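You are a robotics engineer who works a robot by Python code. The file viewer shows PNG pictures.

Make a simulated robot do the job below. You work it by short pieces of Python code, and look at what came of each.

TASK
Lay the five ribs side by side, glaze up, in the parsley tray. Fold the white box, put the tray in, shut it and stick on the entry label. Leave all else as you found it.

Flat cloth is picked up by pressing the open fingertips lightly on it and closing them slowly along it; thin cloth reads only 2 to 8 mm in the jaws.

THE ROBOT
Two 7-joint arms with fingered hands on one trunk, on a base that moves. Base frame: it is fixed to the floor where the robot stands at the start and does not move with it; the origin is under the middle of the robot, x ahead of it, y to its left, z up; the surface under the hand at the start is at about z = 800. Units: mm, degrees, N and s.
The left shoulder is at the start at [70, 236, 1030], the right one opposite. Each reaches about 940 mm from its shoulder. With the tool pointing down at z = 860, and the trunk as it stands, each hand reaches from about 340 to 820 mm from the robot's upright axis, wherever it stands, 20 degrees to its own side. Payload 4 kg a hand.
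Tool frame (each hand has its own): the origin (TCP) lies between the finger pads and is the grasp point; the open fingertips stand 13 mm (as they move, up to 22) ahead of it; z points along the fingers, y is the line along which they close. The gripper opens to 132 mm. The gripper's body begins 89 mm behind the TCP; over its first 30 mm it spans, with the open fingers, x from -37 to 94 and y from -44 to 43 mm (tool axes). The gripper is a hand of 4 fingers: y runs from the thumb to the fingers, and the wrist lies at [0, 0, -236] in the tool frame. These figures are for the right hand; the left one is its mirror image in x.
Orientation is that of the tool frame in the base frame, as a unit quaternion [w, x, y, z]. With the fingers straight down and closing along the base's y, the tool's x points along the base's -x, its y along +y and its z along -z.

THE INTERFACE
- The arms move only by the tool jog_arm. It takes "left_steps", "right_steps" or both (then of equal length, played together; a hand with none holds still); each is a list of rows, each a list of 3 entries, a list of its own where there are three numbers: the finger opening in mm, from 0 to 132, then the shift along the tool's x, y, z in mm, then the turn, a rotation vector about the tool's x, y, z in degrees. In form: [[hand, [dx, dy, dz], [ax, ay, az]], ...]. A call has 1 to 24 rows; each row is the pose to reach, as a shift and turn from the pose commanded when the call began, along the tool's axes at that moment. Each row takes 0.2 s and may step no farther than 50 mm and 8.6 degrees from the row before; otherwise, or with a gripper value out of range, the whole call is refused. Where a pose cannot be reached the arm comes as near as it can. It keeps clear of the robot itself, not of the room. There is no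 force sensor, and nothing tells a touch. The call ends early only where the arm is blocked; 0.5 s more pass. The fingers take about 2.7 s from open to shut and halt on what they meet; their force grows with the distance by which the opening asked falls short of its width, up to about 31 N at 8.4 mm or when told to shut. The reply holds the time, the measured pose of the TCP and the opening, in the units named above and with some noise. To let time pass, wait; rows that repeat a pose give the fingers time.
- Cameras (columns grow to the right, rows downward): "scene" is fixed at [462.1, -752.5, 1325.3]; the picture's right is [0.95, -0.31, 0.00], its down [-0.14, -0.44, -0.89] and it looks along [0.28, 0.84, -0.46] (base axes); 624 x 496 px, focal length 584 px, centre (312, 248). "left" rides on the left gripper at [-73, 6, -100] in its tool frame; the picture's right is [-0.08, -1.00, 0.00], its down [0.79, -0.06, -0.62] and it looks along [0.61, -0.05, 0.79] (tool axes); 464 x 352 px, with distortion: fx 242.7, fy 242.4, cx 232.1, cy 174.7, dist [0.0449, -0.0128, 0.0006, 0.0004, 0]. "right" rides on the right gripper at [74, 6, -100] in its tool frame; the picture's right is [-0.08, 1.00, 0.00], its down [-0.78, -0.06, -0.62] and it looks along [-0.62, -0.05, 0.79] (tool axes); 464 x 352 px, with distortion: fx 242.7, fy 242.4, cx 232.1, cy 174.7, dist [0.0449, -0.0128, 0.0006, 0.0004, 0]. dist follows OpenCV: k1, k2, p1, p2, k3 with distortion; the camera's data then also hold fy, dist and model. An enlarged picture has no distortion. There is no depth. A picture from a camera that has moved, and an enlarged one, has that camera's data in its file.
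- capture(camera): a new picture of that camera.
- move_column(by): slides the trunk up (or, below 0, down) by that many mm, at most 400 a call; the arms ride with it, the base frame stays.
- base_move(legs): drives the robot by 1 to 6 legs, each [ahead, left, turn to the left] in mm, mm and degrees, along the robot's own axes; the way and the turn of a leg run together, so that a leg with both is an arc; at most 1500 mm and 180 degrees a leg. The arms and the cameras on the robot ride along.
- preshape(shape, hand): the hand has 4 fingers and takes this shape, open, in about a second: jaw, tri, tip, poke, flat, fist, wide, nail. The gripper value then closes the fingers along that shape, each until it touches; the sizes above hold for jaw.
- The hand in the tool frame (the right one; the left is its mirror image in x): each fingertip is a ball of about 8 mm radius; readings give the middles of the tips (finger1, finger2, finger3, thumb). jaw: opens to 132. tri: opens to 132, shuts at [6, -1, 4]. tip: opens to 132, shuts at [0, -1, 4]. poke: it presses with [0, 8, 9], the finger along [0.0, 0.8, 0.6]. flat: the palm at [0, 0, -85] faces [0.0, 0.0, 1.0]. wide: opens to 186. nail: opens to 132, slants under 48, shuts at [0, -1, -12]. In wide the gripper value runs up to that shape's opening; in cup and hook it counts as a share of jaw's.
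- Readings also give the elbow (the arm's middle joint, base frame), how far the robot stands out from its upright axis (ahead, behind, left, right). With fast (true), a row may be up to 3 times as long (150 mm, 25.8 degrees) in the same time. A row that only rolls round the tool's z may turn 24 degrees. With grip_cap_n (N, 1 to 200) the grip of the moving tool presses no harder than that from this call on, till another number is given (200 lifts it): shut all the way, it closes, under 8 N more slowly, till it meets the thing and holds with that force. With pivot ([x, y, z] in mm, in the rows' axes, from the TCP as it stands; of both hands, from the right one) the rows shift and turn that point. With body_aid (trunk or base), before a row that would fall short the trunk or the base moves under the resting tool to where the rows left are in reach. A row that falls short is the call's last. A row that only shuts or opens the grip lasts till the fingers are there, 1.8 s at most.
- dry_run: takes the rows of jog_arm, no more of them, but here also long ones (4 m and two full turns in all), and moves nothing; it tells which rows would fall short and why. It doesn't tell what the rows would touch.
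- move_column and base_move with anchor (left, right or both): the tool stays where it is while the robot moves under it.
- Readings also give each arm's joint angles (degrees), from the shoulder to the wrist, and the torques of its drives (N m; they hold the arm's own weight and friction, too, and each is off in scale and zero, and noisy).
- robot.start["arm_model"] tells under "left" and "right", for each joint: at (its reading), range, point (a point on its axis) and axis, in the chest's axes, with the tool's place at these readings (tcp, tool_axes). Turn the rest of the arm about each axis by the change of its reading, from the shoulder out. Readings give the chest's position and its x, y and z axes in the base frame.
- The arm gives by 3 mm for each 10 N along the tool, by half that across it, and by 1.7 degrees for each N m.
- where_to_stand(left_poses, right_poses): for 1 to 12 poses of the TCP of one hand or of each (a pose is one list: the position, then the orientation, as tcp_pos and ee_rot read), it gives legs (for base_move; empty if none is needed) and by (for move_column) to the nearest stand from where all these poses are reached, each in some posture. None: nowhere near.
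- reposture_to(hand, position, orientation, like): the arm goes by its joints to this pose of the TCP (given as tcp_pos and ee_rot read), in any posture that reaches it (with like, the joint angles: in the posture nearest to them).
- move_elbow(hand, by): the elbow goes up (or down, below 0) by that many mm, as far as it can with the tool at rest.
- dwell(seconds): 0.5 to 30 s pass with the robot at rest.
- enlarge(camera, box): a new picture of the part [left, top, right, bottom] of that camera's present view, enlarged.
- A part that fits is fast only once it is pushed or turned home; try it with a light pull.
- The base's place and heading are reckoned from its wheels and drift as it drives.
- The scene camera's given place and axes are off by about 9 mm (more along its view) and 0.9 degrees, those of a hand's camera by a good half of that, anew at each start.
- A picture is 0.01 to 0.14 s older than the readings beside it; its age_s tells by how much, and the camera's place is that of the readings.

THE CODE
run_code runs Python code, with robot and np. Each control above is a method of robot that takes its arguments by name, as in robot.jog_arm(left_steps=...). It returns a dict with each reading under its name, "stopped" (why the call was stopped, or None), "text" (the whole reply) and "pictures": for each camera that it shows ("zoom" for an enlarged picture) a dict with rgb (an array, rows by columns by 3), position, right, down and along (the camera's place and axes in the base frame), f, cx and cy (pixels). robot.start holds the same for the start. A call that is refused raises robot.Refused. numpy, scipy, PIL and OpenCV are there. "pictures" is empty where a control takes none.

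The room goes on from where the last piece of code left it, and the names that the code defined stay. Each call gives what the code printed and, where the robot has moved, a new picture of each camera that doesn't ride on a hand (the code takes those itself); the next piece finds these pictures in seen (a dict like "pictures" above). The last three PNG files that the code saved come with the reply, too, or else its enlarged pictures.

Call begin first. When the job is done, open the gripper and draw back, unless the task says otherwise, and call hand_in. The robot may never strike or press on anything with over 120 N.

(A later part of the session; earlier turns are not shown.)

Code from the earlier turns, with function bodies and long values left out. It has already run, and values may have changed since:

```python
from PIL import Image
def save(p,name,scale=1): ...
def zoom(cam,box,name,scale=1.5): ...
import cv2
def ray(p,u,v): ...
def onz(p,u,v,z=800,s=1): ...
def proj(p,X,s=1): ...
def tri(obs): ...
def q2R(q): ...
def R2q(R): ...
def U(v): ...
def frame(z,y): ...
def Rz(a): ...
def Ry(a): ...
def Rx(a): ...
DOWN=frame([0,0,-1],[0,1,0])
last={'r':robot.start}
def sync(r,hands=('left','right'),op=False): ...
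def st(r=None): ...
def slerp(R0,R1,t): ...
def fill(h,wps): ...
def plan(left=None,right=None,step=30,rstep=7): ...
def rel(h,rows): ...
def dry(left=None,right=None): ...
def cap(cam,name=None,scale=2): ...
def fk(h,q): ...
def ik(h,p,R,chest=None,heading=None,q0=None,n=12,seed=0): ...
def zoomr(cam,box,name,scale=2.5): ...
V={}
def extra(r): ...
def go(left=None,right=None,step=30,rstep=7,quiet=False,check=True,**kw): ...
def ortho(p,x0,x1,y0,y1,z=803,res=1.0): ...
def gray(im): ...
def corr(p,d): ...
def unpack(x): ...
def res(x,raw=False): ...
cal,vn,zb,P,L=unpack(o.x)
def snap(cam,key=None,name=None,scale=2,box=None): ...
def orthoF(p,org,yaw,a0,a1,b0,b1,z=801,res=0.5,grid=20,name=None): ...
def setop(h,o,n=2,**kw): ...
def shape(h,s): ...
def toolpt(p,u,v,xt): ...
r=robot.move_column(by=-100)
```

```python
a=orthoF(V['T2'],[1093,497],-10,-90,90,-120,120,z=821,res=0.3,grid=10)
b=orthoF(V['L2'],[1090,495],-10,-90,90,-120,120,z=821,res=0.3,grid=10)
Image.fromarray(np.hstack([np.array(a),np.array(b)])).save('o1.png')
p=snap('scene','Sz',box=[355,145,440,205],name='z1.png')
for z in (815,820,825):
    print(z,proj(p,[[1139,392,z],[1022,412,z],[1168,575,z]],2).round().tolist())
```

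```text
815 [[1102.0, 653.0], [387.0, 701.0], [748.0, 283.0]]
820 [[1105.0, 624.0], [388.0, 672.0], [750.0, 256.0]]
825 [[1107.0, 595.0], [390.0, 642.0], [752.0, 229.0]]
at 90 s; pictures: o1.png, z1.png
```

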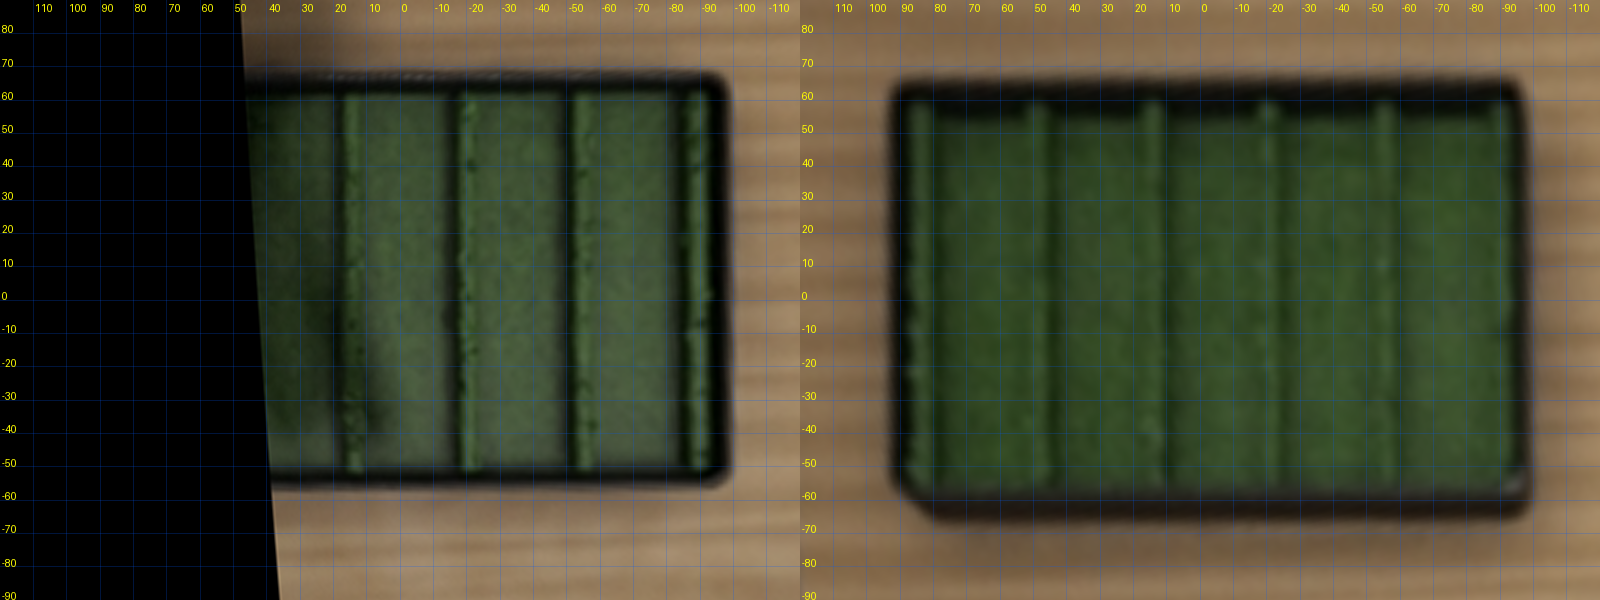

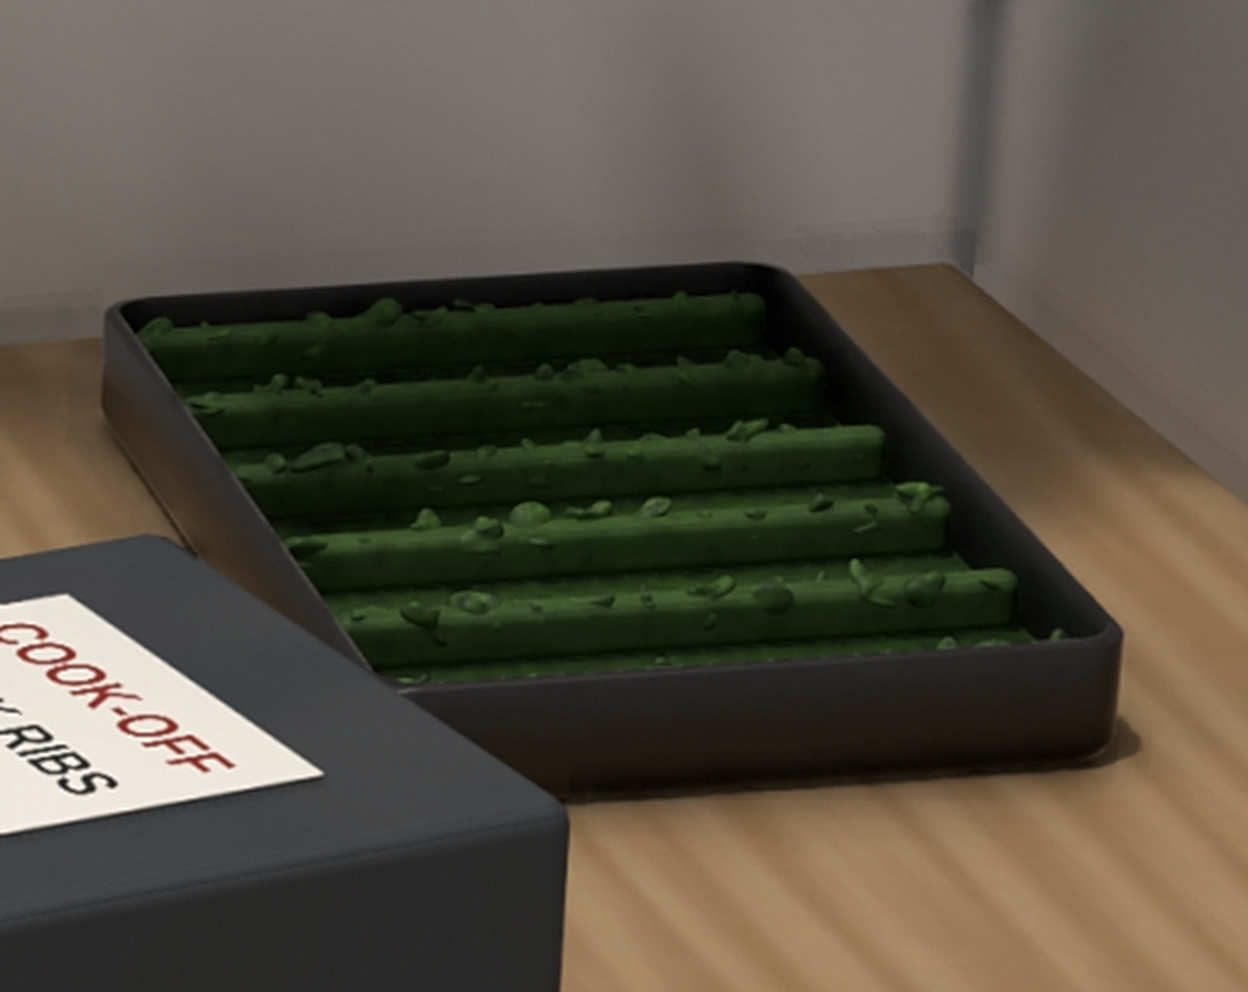

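```python
shape('left','wide'); setop('left',148,2)
go(left=[([1098.5,493,900],Rz(80)*DOWN)],quiet=True)
go(left=[([1098.5,493,850],Rz(80)*DOWN)],step=15)
snap('left','T3','l.png'); print(last['r']['left_fingertips'])
snap('scene',box=[330,90,470,210],name='z1.png');
```

```text
left [1098.4  493.8  848.5] err [-0.1  0.8 -1.5] rerr [ 0.   0.  -0.1] open 146.2 q [94, 25, -129, 39, -67, 31, -73] elb [808, 502, 1232]
right [ 774.9 -165.3 1131.6] err [ 0.4 -0.2  0.6] rerr [ 0.  -0.  -0.1] open 131.8 q [153, 46, -134, 115, -80, 38, -24] elb [508, -303, 1451]
t 96.5 base [369.9, 192.8, -8.1] chest [372.7, 193.9, 1231.9]
[[-23.2, 81.6, 1.0], [0.0, 80.5, 0.3], [23.5, 81.1, 0.6], [0.3, -84.4, -0.9]]
at 97 s; pictures: scene, l.png, z1.png
```

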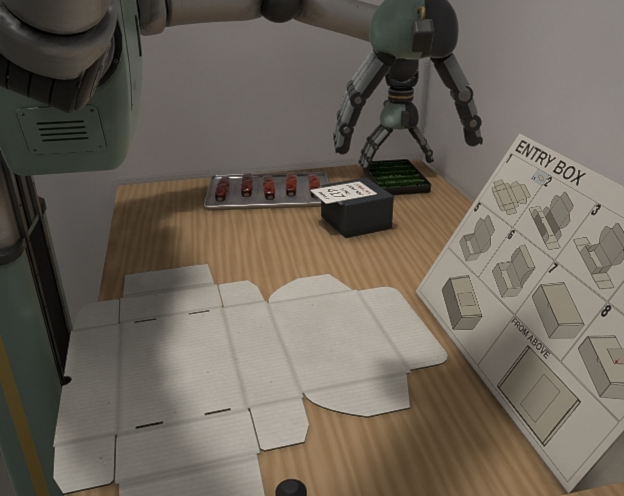

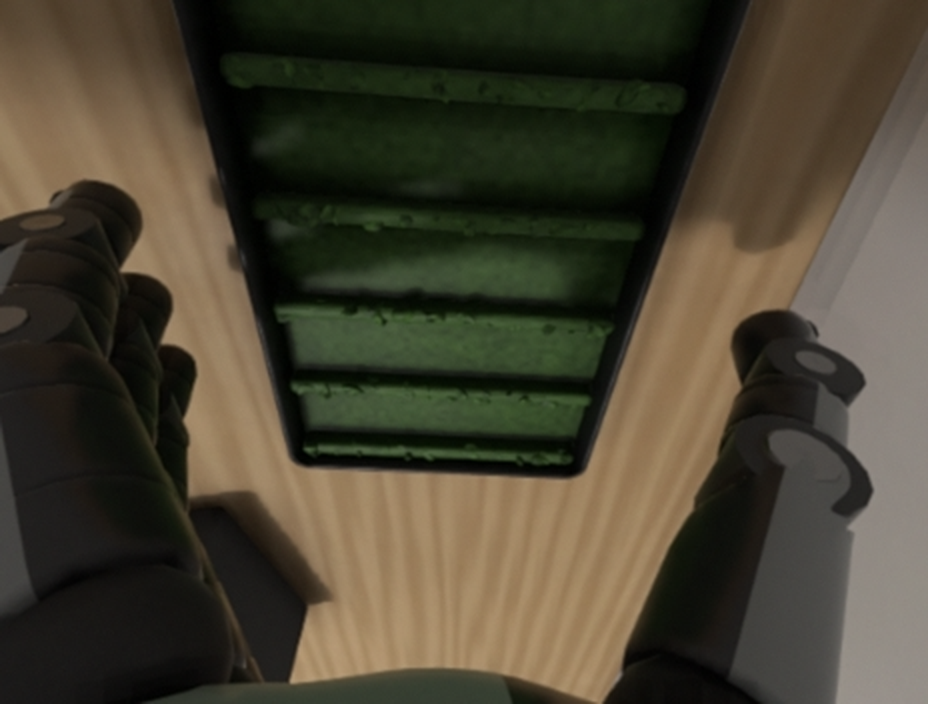

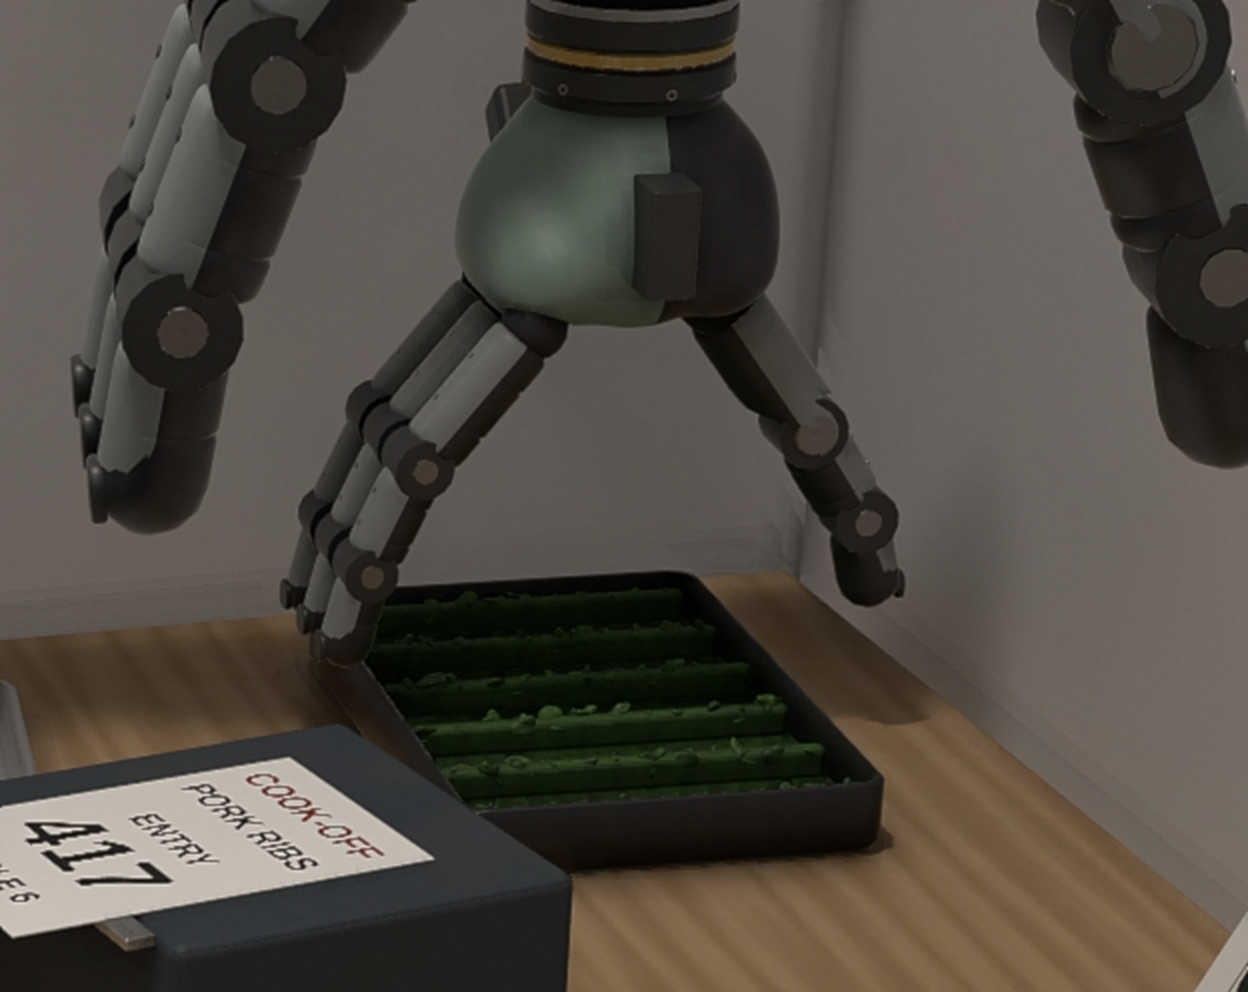

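```python
go(left=[([1097.5,493,817],None)],step=10)
r=setop('left',128,2); r=setop('left',105,3,grip_cap_n=14); print(r['left_opening'],r['left_fingertips'])
go(left=[([1097.5,493,850],None)],step=8); print(last['r']['left_fingertips'])
snap('left','T4','l.png'); snap('scene',box=[330,90,470,210],name='z1.png');
```

```text
left [1097.8  493.9  815.5] err [ 0.3  0.9 -1.5] rerr [ 0.   0.  -0.1] open 146.2 q [90, 24, -130, 36, -64, 31, -73] elb [810, 494, 1212]
right [ 774.9 -165.3 1131.7] err [ 0.4 -0.2  0.7] rerr [ 0.  -0.  -0.1] open 131.8 q [153, 46, -134, 115, -80, 38, -24] elb [508, -303, 1451]
t 98.3 base [369.9, 192.8, -8.1] chest [372.8, 193.9, 1231.9]
122.4 [[-22.9, 68.9, 5.0], [0.1, 68.8, 5.4], [22.7, 68.7, 6.3], [-0.3, -69.5, 3.6]]
left [1097.7  492.9  848.9] err [ 0.2 -0.1 -1.1] rerr [ 0.   0.  -0.1] open 121.7 q [94, 26, -129, 40, -67, 30, -73] elb [808, 500, 1234]
right [ 774.9 -165.2 1131.7] err [ 0.4 -0.1  0.7] rerr [ 0.  -0.  -0.1] open 131.8 q [153, 46, -134, 115, -80, 38, -24] elb [508, -303, 1451]
t 103.2 base [369.9, 192.8, -8.1] chest [372.8, 194.0, 1231.9]
[[-22.9, 68.9, 5.0], [0.1, 68.8, 5.4], [22.9, 69.4, 4.7], [-0.3, -69.5, 3.6]]
at 103 s; pictures: scene, l.png, z1.png
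```

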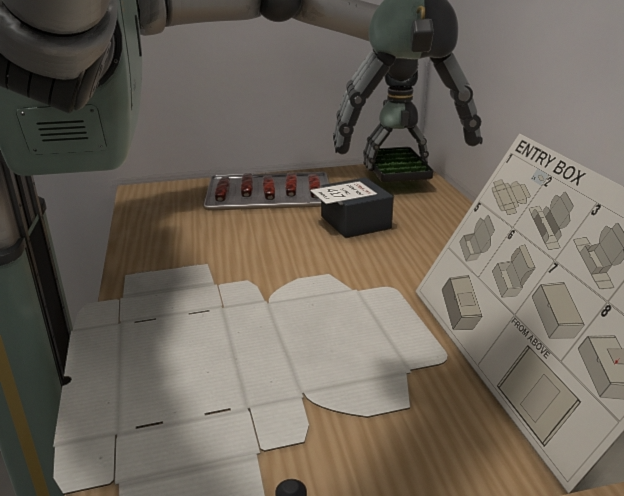

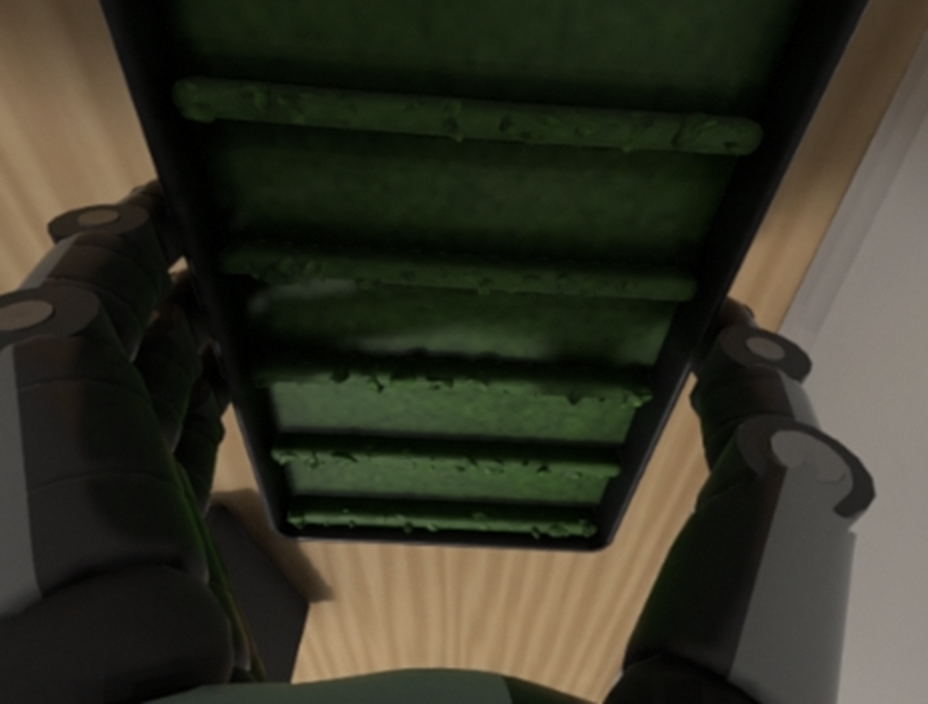

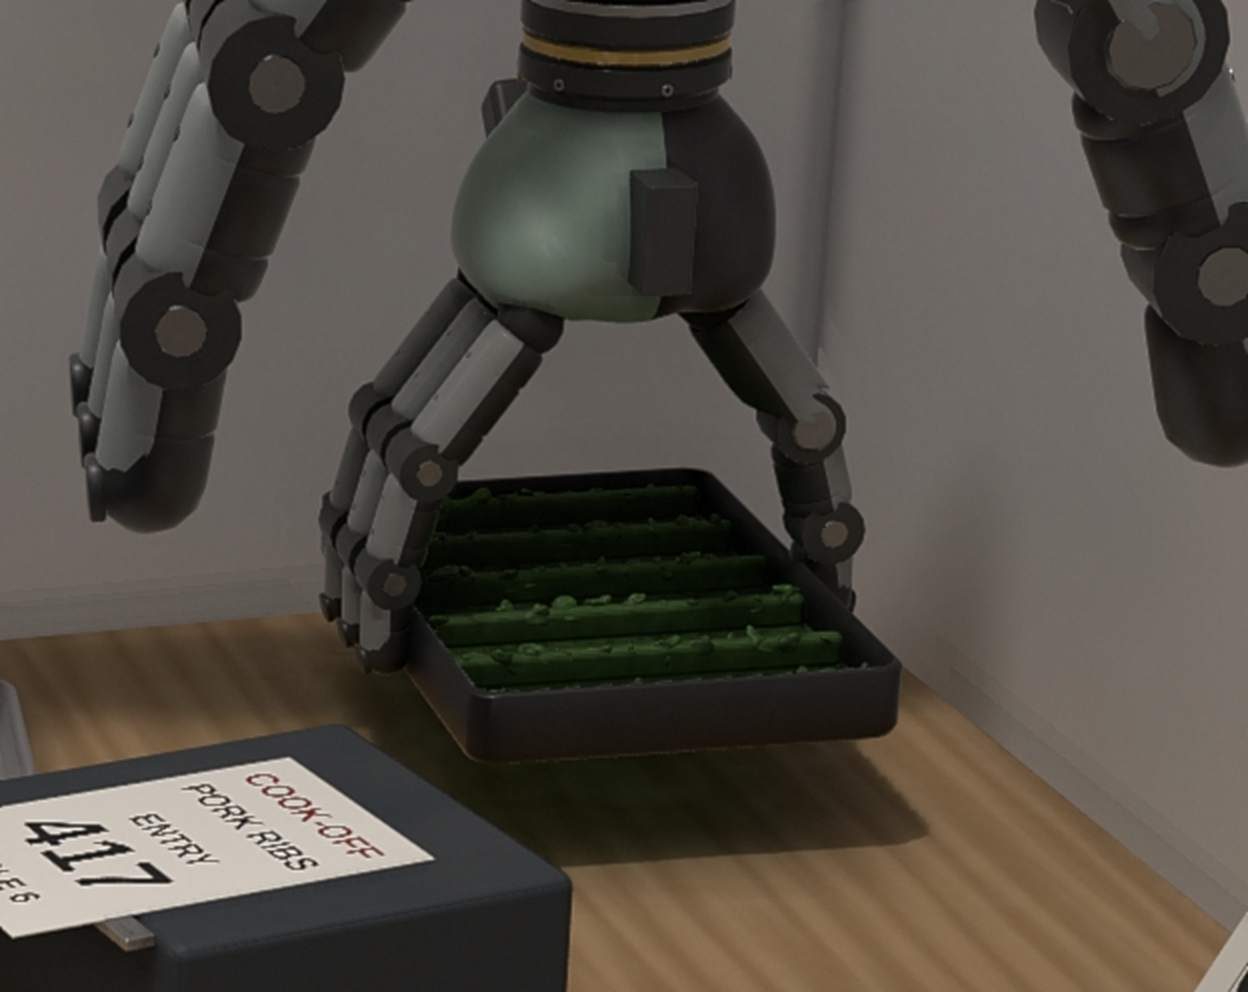

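```python
go(left=[([1090,490,950],None)],step=15,quiet=True)
for p,yw in (([880,490,820],78),([670,545,820],76),([530,510,830],84),([530,580,830],174),([530,440,830],174)):
    s=ik('left',p,Rz(yw)*DOWN,chest=[194,100,1270],heading=-6,n=4,q0=[100,40,-125,80,-65,10,-50]); s=[x for x in s if x[0][2]<0 and x[0][0]>0]; print(p,s[:1])
```

```text
[880, 490, 820] [(array([  83.,   32., -117.,   33.,  -67.,   22.,  -89.]), 17, array([ 606.,  452., 1219.]))]
[670, 545, 820] [(array([  82.,   76., -106.,   96.,  -67.,   -4.,  -78.]), 17, array([ 431.,  642., 1247.]))]
[530, 510, 830] []
[530, 580, 830] [(array([ 13., 102., -51., 118., -51.,  -6.,  19.]), 26, array([ 330.,  668., 1322.]))]
[530, 440, 830] [(array([  72.,   84., -101.,  131.,  -69.,  -20.,   44.]), 13, array([ 384.,  660., 1245.]))]
at 105 s; pictures: scene
```

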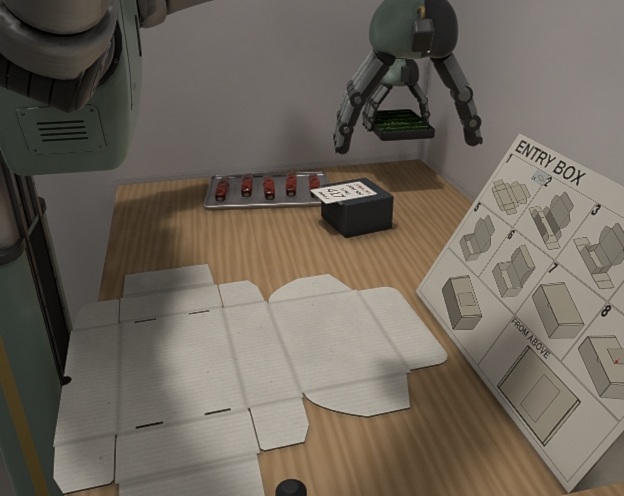

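```python
def drive_to(x,y,hd,**kw):
    bx,by,bh=last['r']['robot x, y, heading']; d=Rz(-bh).apply([x-bx,y-by,0]); legs=[]
    if np.hypot(d[0],d[1])>2: legs.append([float(d[0]),float(d[1]),0])
    if abs(hd-bh)>0.5: legs.append([0,0,float(hd-bh)])
    r=robot.base_move(legs=legs,**kw); sync(r); print(extra(r),r['stopped']); st(r); return r
drive_to(245,0,0)
snap('left',None,'l.png');
```

```text
[] None
left [919.6 392.5 949.6] err [0. 0. 0.] rerr [0. 0. 0.] open 121.9 q [105, 29, -128, 47, -76, 30, -74] elb [624, 381, 1297]
right [ 696.7 -299.9 1130. ] err [0. 0. 0.] rerr [0. 0. 0.] open 131.8 q [153, 46, -134, 115, -80, 38, -24] elb [451, -472, 1445]
t 107.7 base [243.6, 2.0, 0.3] chest [249.8, -1.0, 1231.2]
at 108 s; pictures: scene, l.png
```

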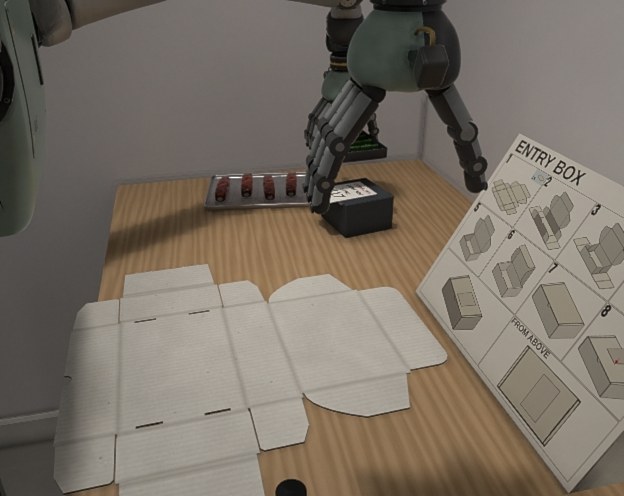

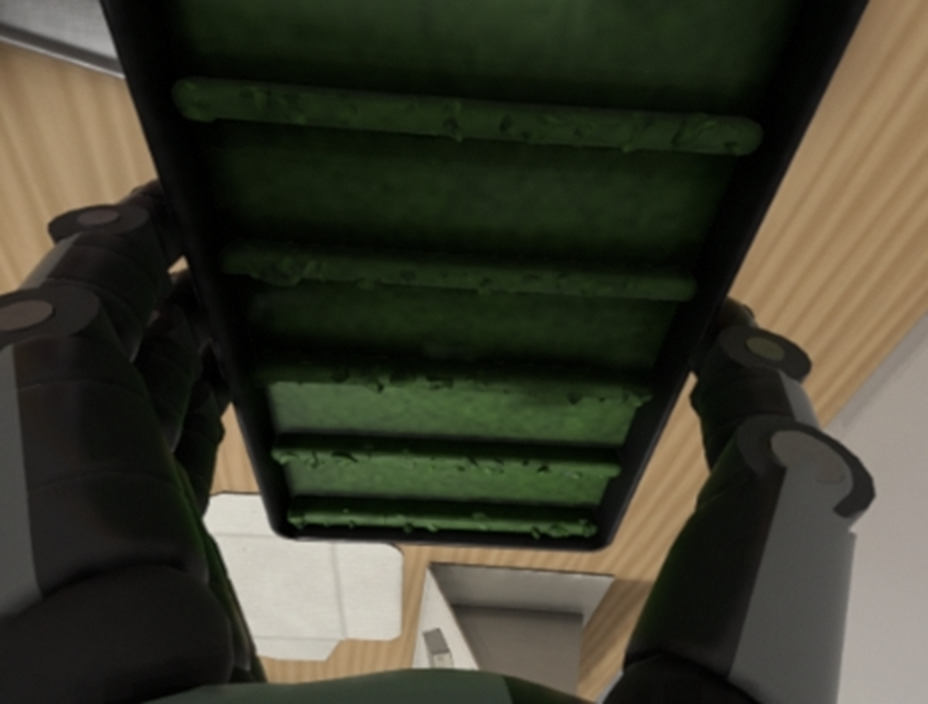

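```python
go(left=[([700,470,950],Rz(84)*DOWN),([517,520,900],None)],right=[([620,-250,1180],None)],step=30)
go(left=[([517,520,830],None)],step=15,quiet=True)
go(left=[([517,520,815],None)],step=4)
snap('left',None,'l.png');snap('scene',box=[90,100,260,240],name='z1.png');
```

```text
NOT MOVED (chunk 0 of 15 rows): ['left hand would fall short: row 11, 12, 13, 14, 15 (row 11: joint 3, 5 at its end (1 is at the shoulder); short by 29.0 mm and 0.0 degrees; another posture of the arm reaches the last pose; with body_aid the robot looks for a place from which the rows are in reach)']
Traceback (most recent call last):
  File "code31", line 2, in <module>
    go(left=[([700,470,950],Rz(84)*DOWN),([517,520,900],None)],right=[([620,-250,1180],None)],step=30)
    ~~^^^^^^^^^^^^^^^^^^^^^^^^^^^^^^^^^^^^^^^^^^^^^^^^^^^^^^^^^^^^^^^^^^^^^^^^^^^^^^^^^^^^^^^^^^^^^^^^
  File "code15", line 18, in go
    print('NOT MOVED (chunk %d of %d rows):'%(i,n),[l for l in t.split('\n') if 'short' in l]); raise RuntimeError('short')
                                                                                                ^^^^^^^^^^^^^^^^^^^^^^^^^^^
RuntimeError: short
at 108 s; pictures: scene
```

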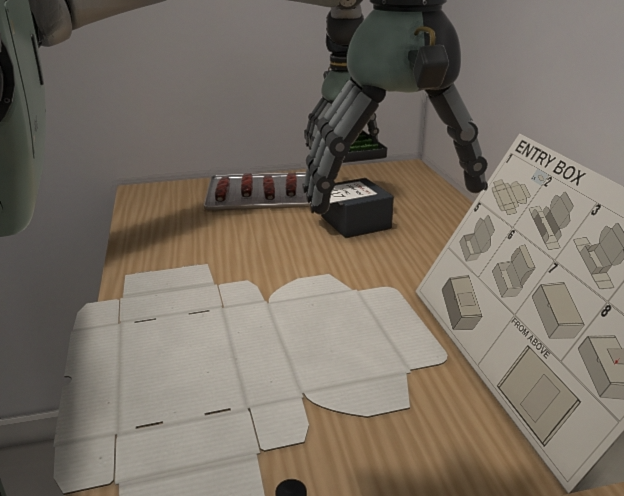

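```python
for tgt in ([517,520,815],[515,480,815],[560,400,815],[690,330,815]):
    print(tgt); dry(left=[([760,400,930],Rz(84)*DOWN),([690,370,870],None),([tgt[0],tgt[1],860],None),(tgt,None)])
```

```text
[517, 520, 815]
every row is in reach
left fingertips at the last pose, as now bent (base frame): [[450.0, 551.0, 809.0], [448.0, 528.0, 809.0], [445.0, 505.0, 809.0], [586.0, 513.0, 810.0]]
[515, 480, 815]
every row is in reach
left fingertips at the last pose, as now bent (base frame): [[448.0, 511.0, 809.0], [446.0, 488.0, 809.0], [443.0, 465.0, 809.0], [584.0, 473.0, 810.0]]
[560, 400, 815]
every row is in reach
left fingertips at the last pose, as now bent (base frame): [[493.0, 430.0, 809.0], [491.0, 408.0, 809.0], [488.0, 385.0, 809.0], [629.0, 393.0, 810.0]]
[690, 330, 815]
every row is in reach
left fingertips at the last pose, as now bent (base frame): [[623.0, 360.0, 809.0], [621.0, 337.0, 809.0], [618.0, 315.0, 809.0], [759.0, 323.0, 810.0]]
at 108 s; pictures: scene
```

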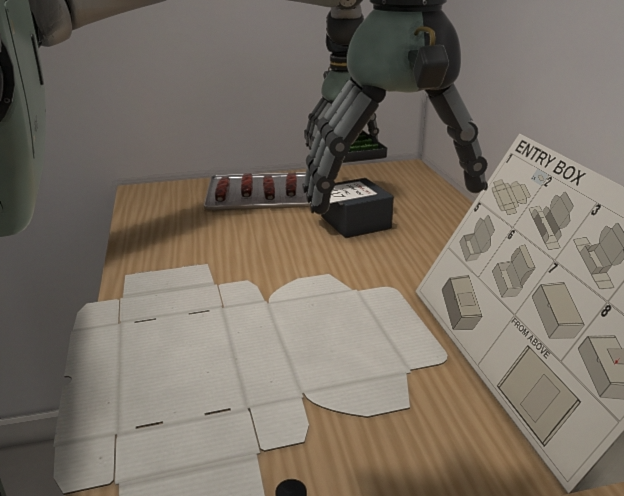

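```python
go(left=[([740,400,940],Rz(84)*DOWN),([680,380,875],None),([515,505,865],None)],step=22)
go(left=[([515,505,830],None)],step=15,quiet=True)
go(left=[([515,505,815],None)],step=4)
snap('left',None,'l.png');snap('scene',box=[90,100,260,240],name='z1.png');
```

```text
left [513.7 504.7 865.1] err [-1.3 -0.3  0.1] rerr [-0.2  0.2 -0. ] open 122.9 q [94, 106, -105, 126, -82, -7, -77] elb [246, 577, 1222]
right [ 696.9 -297.8 1132.2] err [0.2 2.1 2.2] rerr [-0.2 -0.1 -0. ] open 131.8 q [152, 47, -134, 115, -80, 37, -24] elb [455, -470, 1452]
t 113.5 base [243.6, 2.1, 0.3] chest [247.1, 1.7, 1237.4]
left [514.4 506.3 815.1] err [-0.6  1.3  0.1] rerr [ 0.   0.3 -0. ] open 122.9 q [90, 103, -113, 121, -70, -12, -80] elb [263, 583, 1232]
right [ 697.  -298.2 1132. ] err [0.3 1.7 2. ] rerr [-0.2 -0.1 -0. ] open 131.8 q [151, 47, -135, 116, -79, 36, -23] elb [455, -471, 1456]
t 116.0 base [243.6, 2.1, 0.3] chest [246.8, 1.0, 1242.9]
at 116 s; pictures: scene, l.png, z1.png
```

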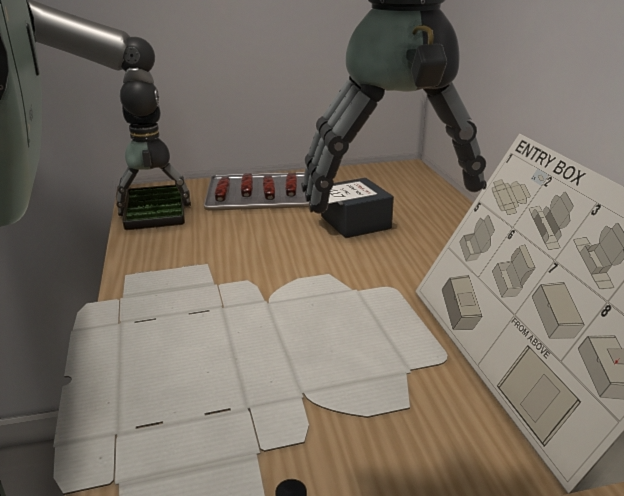

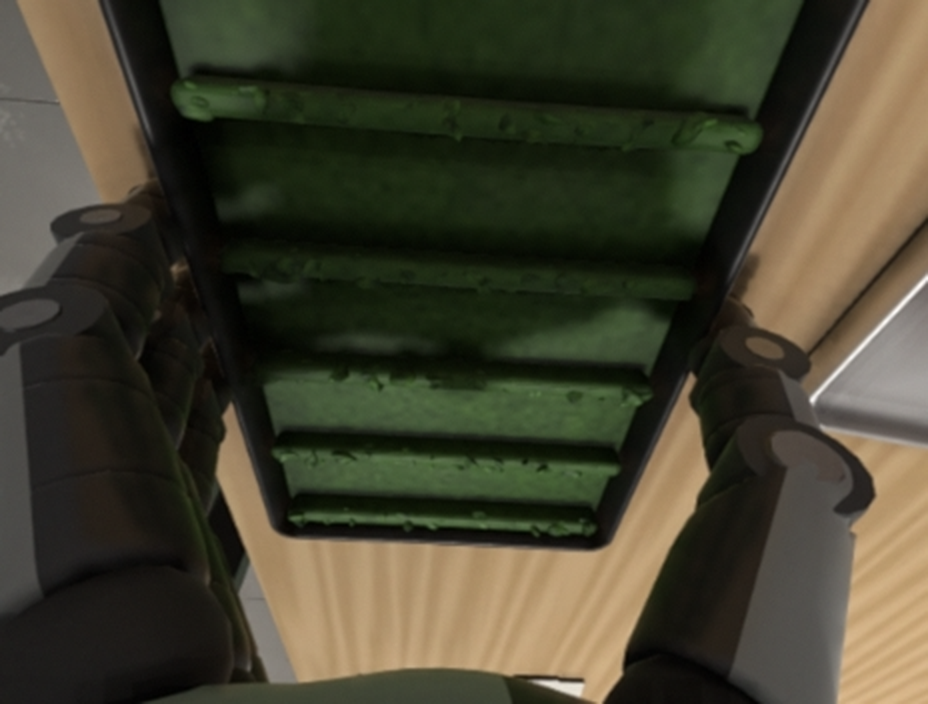

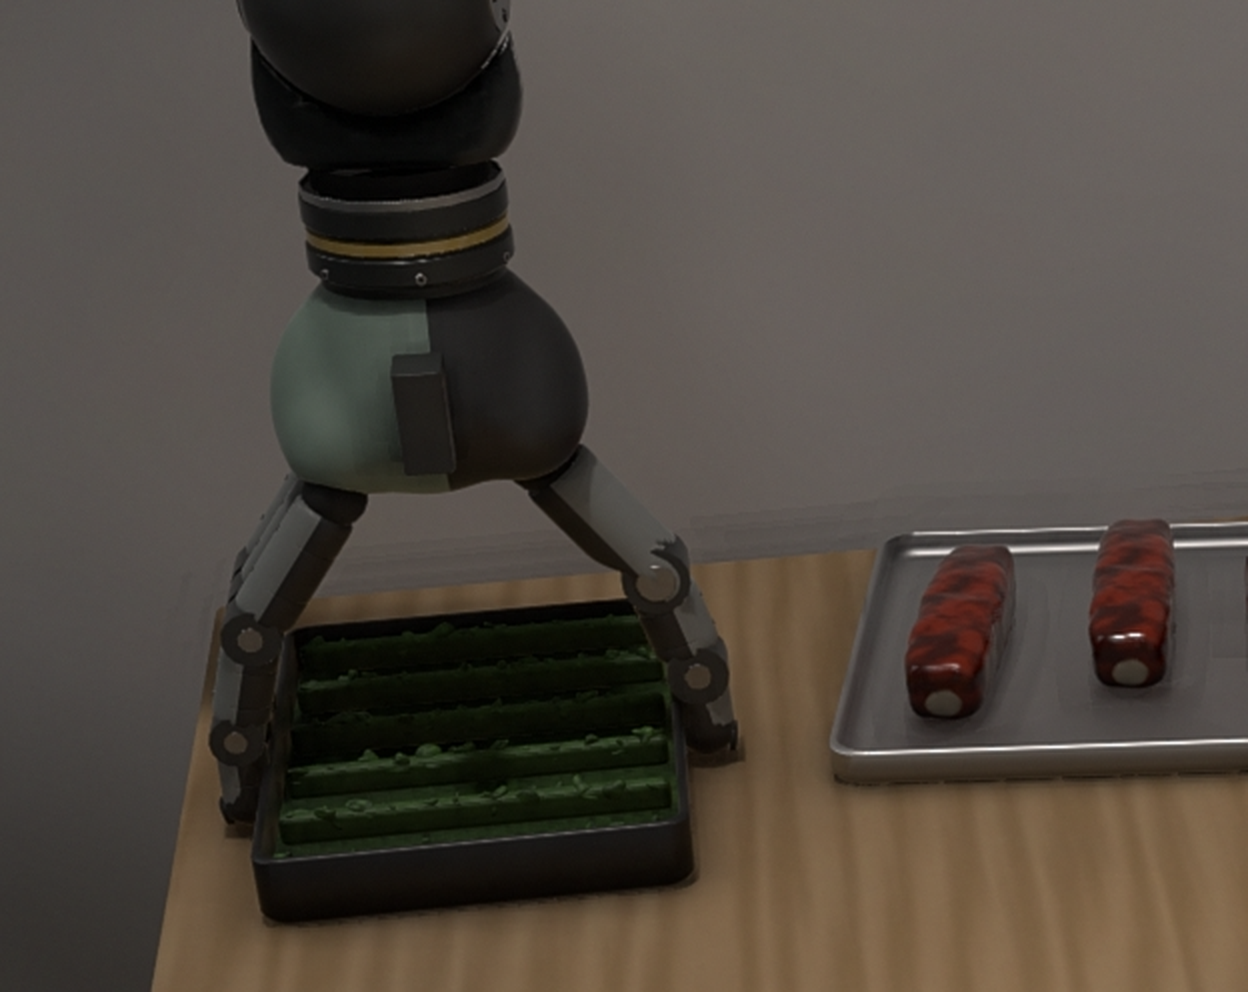

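```python
setop('left',142,3)
go(left=[([515,505,870],None)],step=20,quiet=True)
go(left=[([640,500,900],Ry(-15)*Rz(84)*DOWN),([770,500,960],Rx(20)*Rz(80)*DOWN)] ,step=25) if False else None
go(left=[([600,500,880],None),([770,510,950],Rz(80)*DOWN)],step=25)
snap('left','P1','l.png')
p=snap('scene','Sz',box=[205,150,335,230],name='z1.png')
```

```text
left [768.  509.6 949. ] err [-2.  -0.4 -1. ] rerr [-0.1  0.3 -0.1] open 139.0 q [112, 63, -121, 82, -81, 12, -84] elb [485, 536, 1303]
right [ 698.3 -299.6 1130.4] err [1.6 0.3 0.4] rerr [-0.2 -0.1 -0. ] open 131.8 q [151, 47, -135, 116, -78, 36, -23] elb [457, -476, 1460]
t 121.8 base [243.6, 2.0, 0.3] chest [248.5, 1.7, 1248.6]
at 122 s; pictures: scene, l.png, z1.png
```

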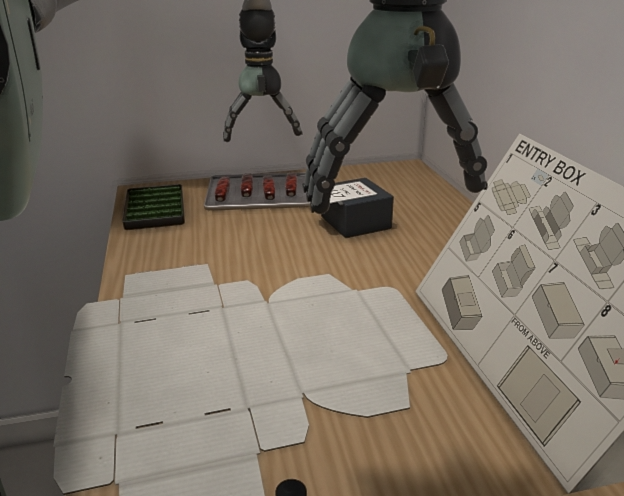

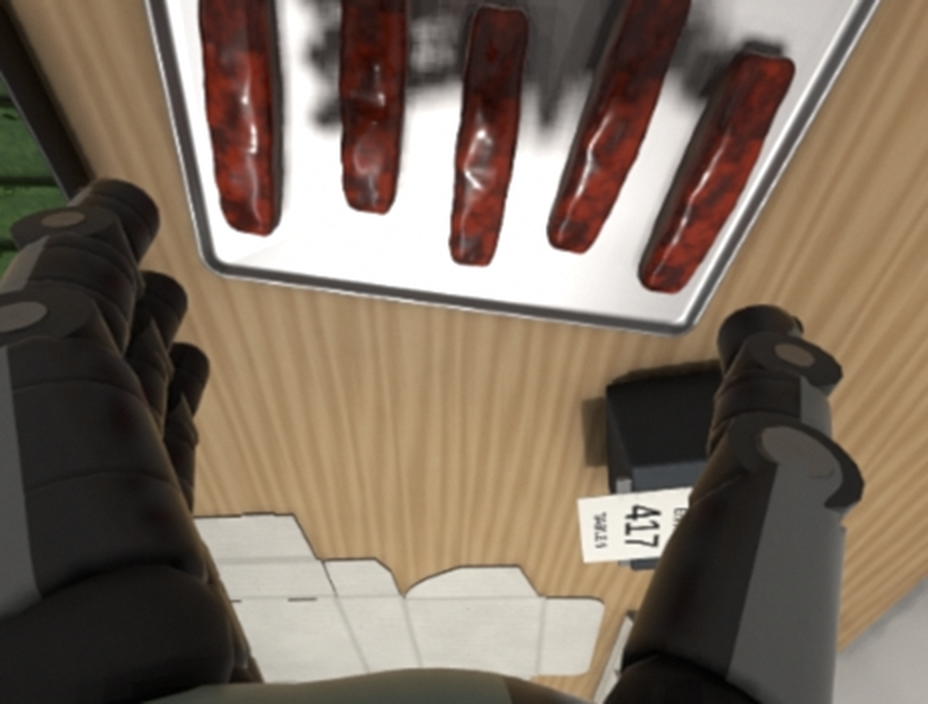

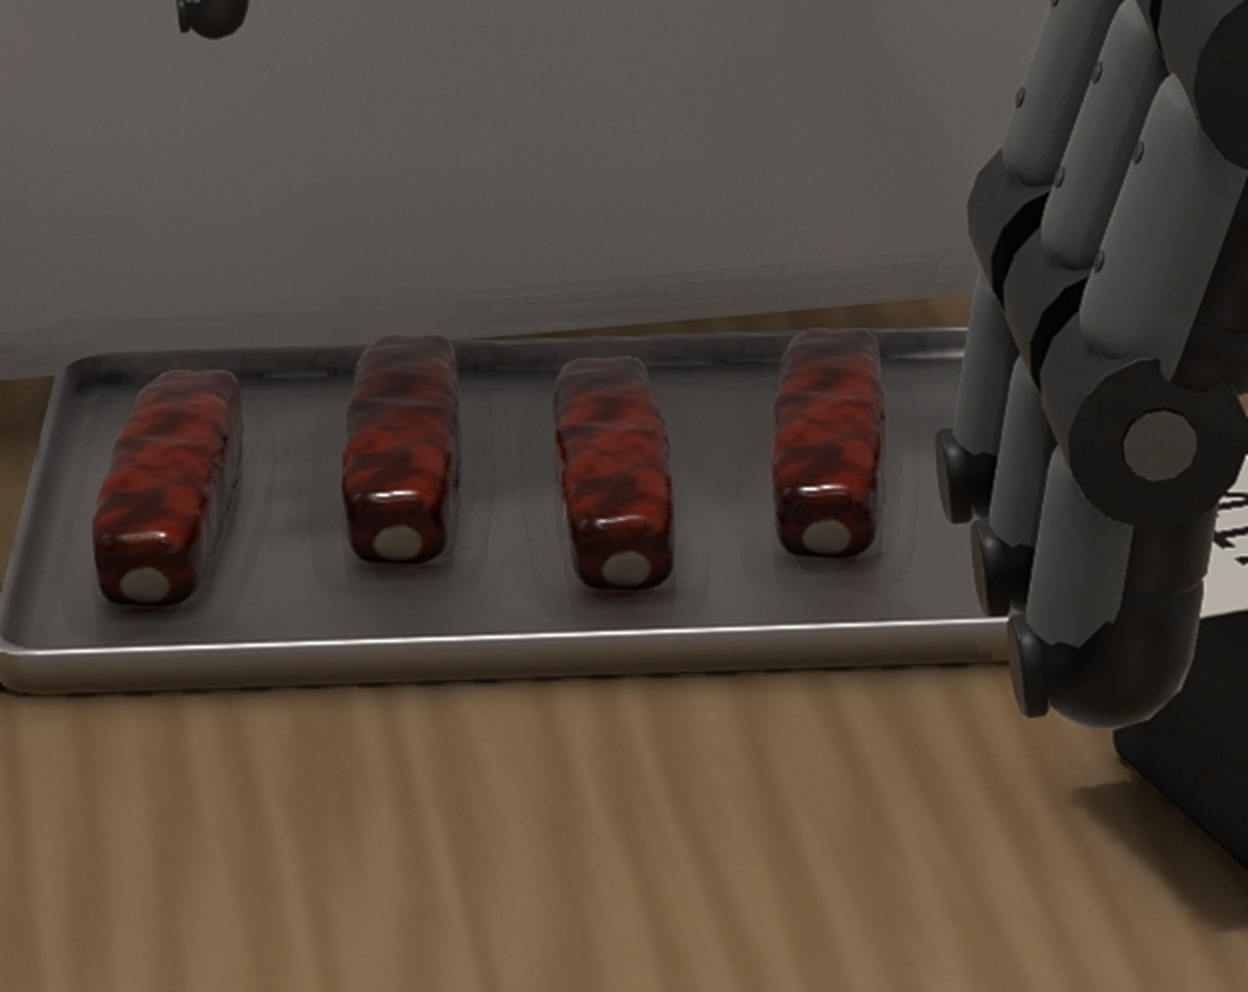

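```python
def ribs_in(p,x0,x1,y0,y1,z):
    im=ortho(p,x0,x1,y0,y1,z=z,res=0.5).astype(float)
    m=((im[...,0]>1.35*im[...,1])&(im[...,0]>1.35*im[...,2])&(im[...,1]<90)&(im[...,0]>25)).astype(np.uint8)
    m=cv2.morphologyEx(m,cv2.MORPH_CLOSE,np.ones((7,7),np.uint8)); out=[]
    for c in cv2.findContours(m,cv2.RETR_EXTERNAL,cv2.CHAIN_APPROX_NONE)[0]:
        if cv2.contourArea(c)<3000: continue
        mm=np.zeros_like(m); cv2.fillPoly(mm,[cv2.convexHull(c)],1); r_,c_=np.nonzero(mm); Q=np.stack([x1-r_*.5,y1-c_*.5],1)
        mu=Q.mean(0); w,vv=np.linalg.eigh(np.cov((Q-mu).T)); a=vv[:,1]*np.sign(vv[1,1] if abs(vv[1,1])>abs(vv[0,1]) else vv[0,1]); n=np.array([-a[1],a[0]])
        s=(Q-mu)@a; t=(Q-mu)@n; mu=mu+a*(s.max()+s.min())/2
        out.append((np.round(mu,1),round(float(np.degrees(np.arctan2(a[1],a[0]))),1),round(float(np.ptp(s)),1),round(float(np.ptp(t)),1)))
    return sorted(out,key=lambda o:(o[0][0]))
for k in ('L1','P1'):
    print(k); [print(x) for x in ribs_in(V[k],620,940,400,640,812)]
print(tri([(V['Sz'],620,528,2),(V['P1'],472,262,2)]))
print(onz(V['Sz'],624,588,801,2)); X=onz(V['Sz'],624,588,801,2); print(proj(V['Sz'],[X+[0,0,h] for h in (0,10,15,20)],2))
print(onz(V['P1'],578,499,874,2),onz(V['P1'],586,562,874,2),L[2:])
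a=orthoF(V['P1'],[0,0],0,620,940,400,640,z=812,res=0.4,name='o1.png')
```

```text
L1
(array([671. , 546.7]), 71.7, 113.2, 30.3)
(array([732.2, 552.5]), 75.0, 114.6, 30.3)
(array([777.6, 518.5]), 77.9, 114.2, 28.8)
(array([835.2, 519.9]), 71.8, 114.4, 28.8)
(array([884.3, 490.1]), 74.8, 114.3, 29.8)
P1
(array([670. , 535.1]), 71.1, 104.3, 30.1)
(array([730.5, 534.9]), 74.2, 90.3, 29.8)
(array([780. , 512.1]), 78.1, 116.0, 27.8)
(array([838.1, 512.2]), 72.0, 112.7, 30.4)
(array([887.8, 483.1]), 76.2, 116.3, 33.3)
(array([767.366, 461.604, 820.348]), [2.0, 2.0])
[767.905 470.72  801.   ]
[[624.481 587.959]
 [622.761 549.441]
 [621.897 530.082]
 [621.029 510.658]]
[821.018 320.241 874.   ] [829.053 244.617 874.   ] [[823.547 247.555 874.074]
 [816.834 323.912 873.971]]
at 122 s; pictures: o1.png
```

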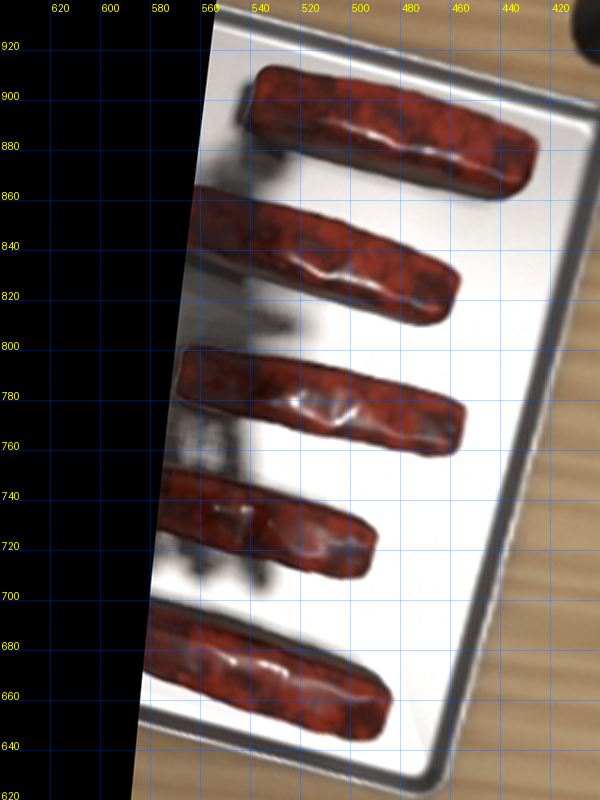

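```python
shape('left','jaw')
go(left=[([620,520,890],Rz(84)*DOWN),([520,535,885],None)],step=30)
snap('left','T5','l.png')
a=orthoF(V['T5'],[515,506],-6,-80,80,-110,110,z=815,res=0.2,grid=10,name='o1.png')
```

```text
left [519.4 537.3 885.8] err [-0.6  2.3  0.8] rerr [ 0.1 -0.1 -0.2] open 131.7 q [101, 107, -108, 120, -85, -7, -84] elb [242, 574, 1229]
right [ 697.5 -299.2 1130.1] err [0.8 0.7 0.1] rerr [-0.2 -0.1 -0. ] open 131.8 q [150, 47, -135, 116, -78, 35, -23] elb [458, -475, 1461]
t 125.1 base [243.6, 2.0, 0.2] chest [246.4, 2.0, 1252.3]
at 125 s; pictures: scene, l.png, o1.png
```

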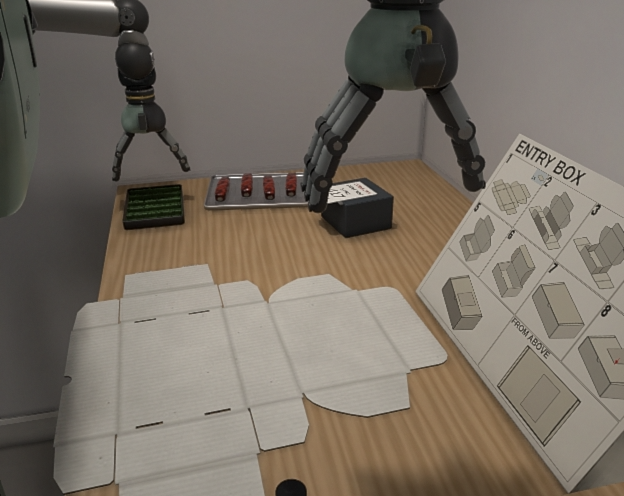

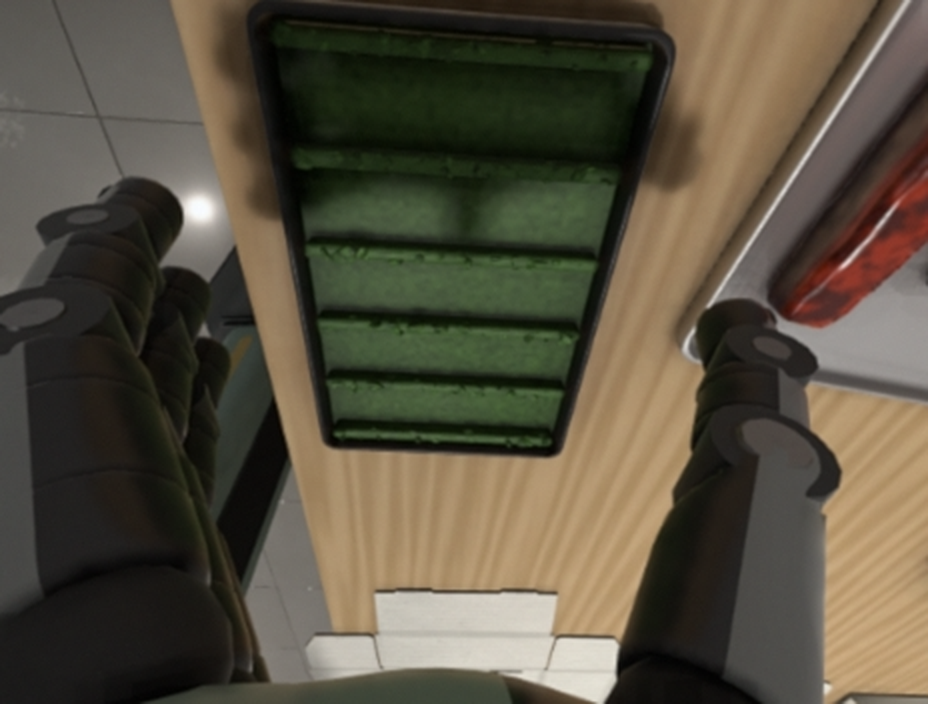

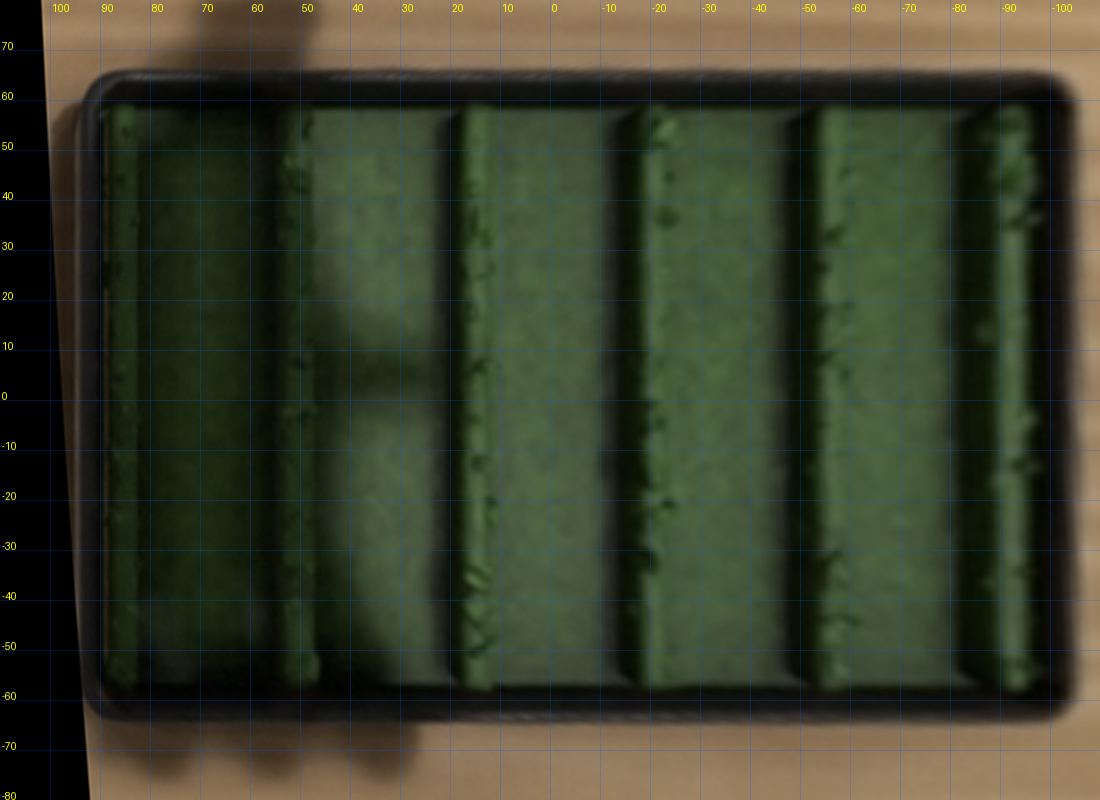

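```python
TRAY=np.array([515.6,504.5]);TY=-6.0
def groove(i): return TRAY+Rz(TY).apply([0,35*i,0])[:2]
go(left=[([620,530,885],None,90),([735.5,548.5,875],Rz(75)*DOWN,70)],step=30)
setop('left',70,2)
p=snap('left','P2','l.png')
for z in (812,820): print(z,ribs_in(p,690,780,470,630,z))
orthoF(p,[735.5,548.5],-15,-60,60,-80,80,z=818,res=0.2,grid=10,name='o1.png');
```

```text
left [735.8 549.8 873.4] err [ 0.3  1.3 -1.6] rerr [-0.2  0.  -0.1] open 73.5 q [93, 71, -105, 80, -78, 3, -96] elb [453, 555, 1248]
right [ 697.  -299.2 1130.7] err [0.3 0.7 0.7] rerr [-0.2  0.   0. ] open 131.8 q [151, 47, -135, 116, -79, 36, -23] elb [452, -476, 1458]
t 127.1 base [243.6, 2.0, 0.3] chest [248.8, 2.7, 1247.5]
812 [(array([735.2, 543.7]), 74.9, 119.5, 29.2), (array([774.8, 513. ]), 83.6, 87.6, 19.2)]
820 [(array([736. , 547.6]), 74.9, 113.8, 27.9), (array([774.4, 517.7]), 83.7, 97.2, 20.8)]
at 128 s; pictures: scene, l.png, o1.png
```

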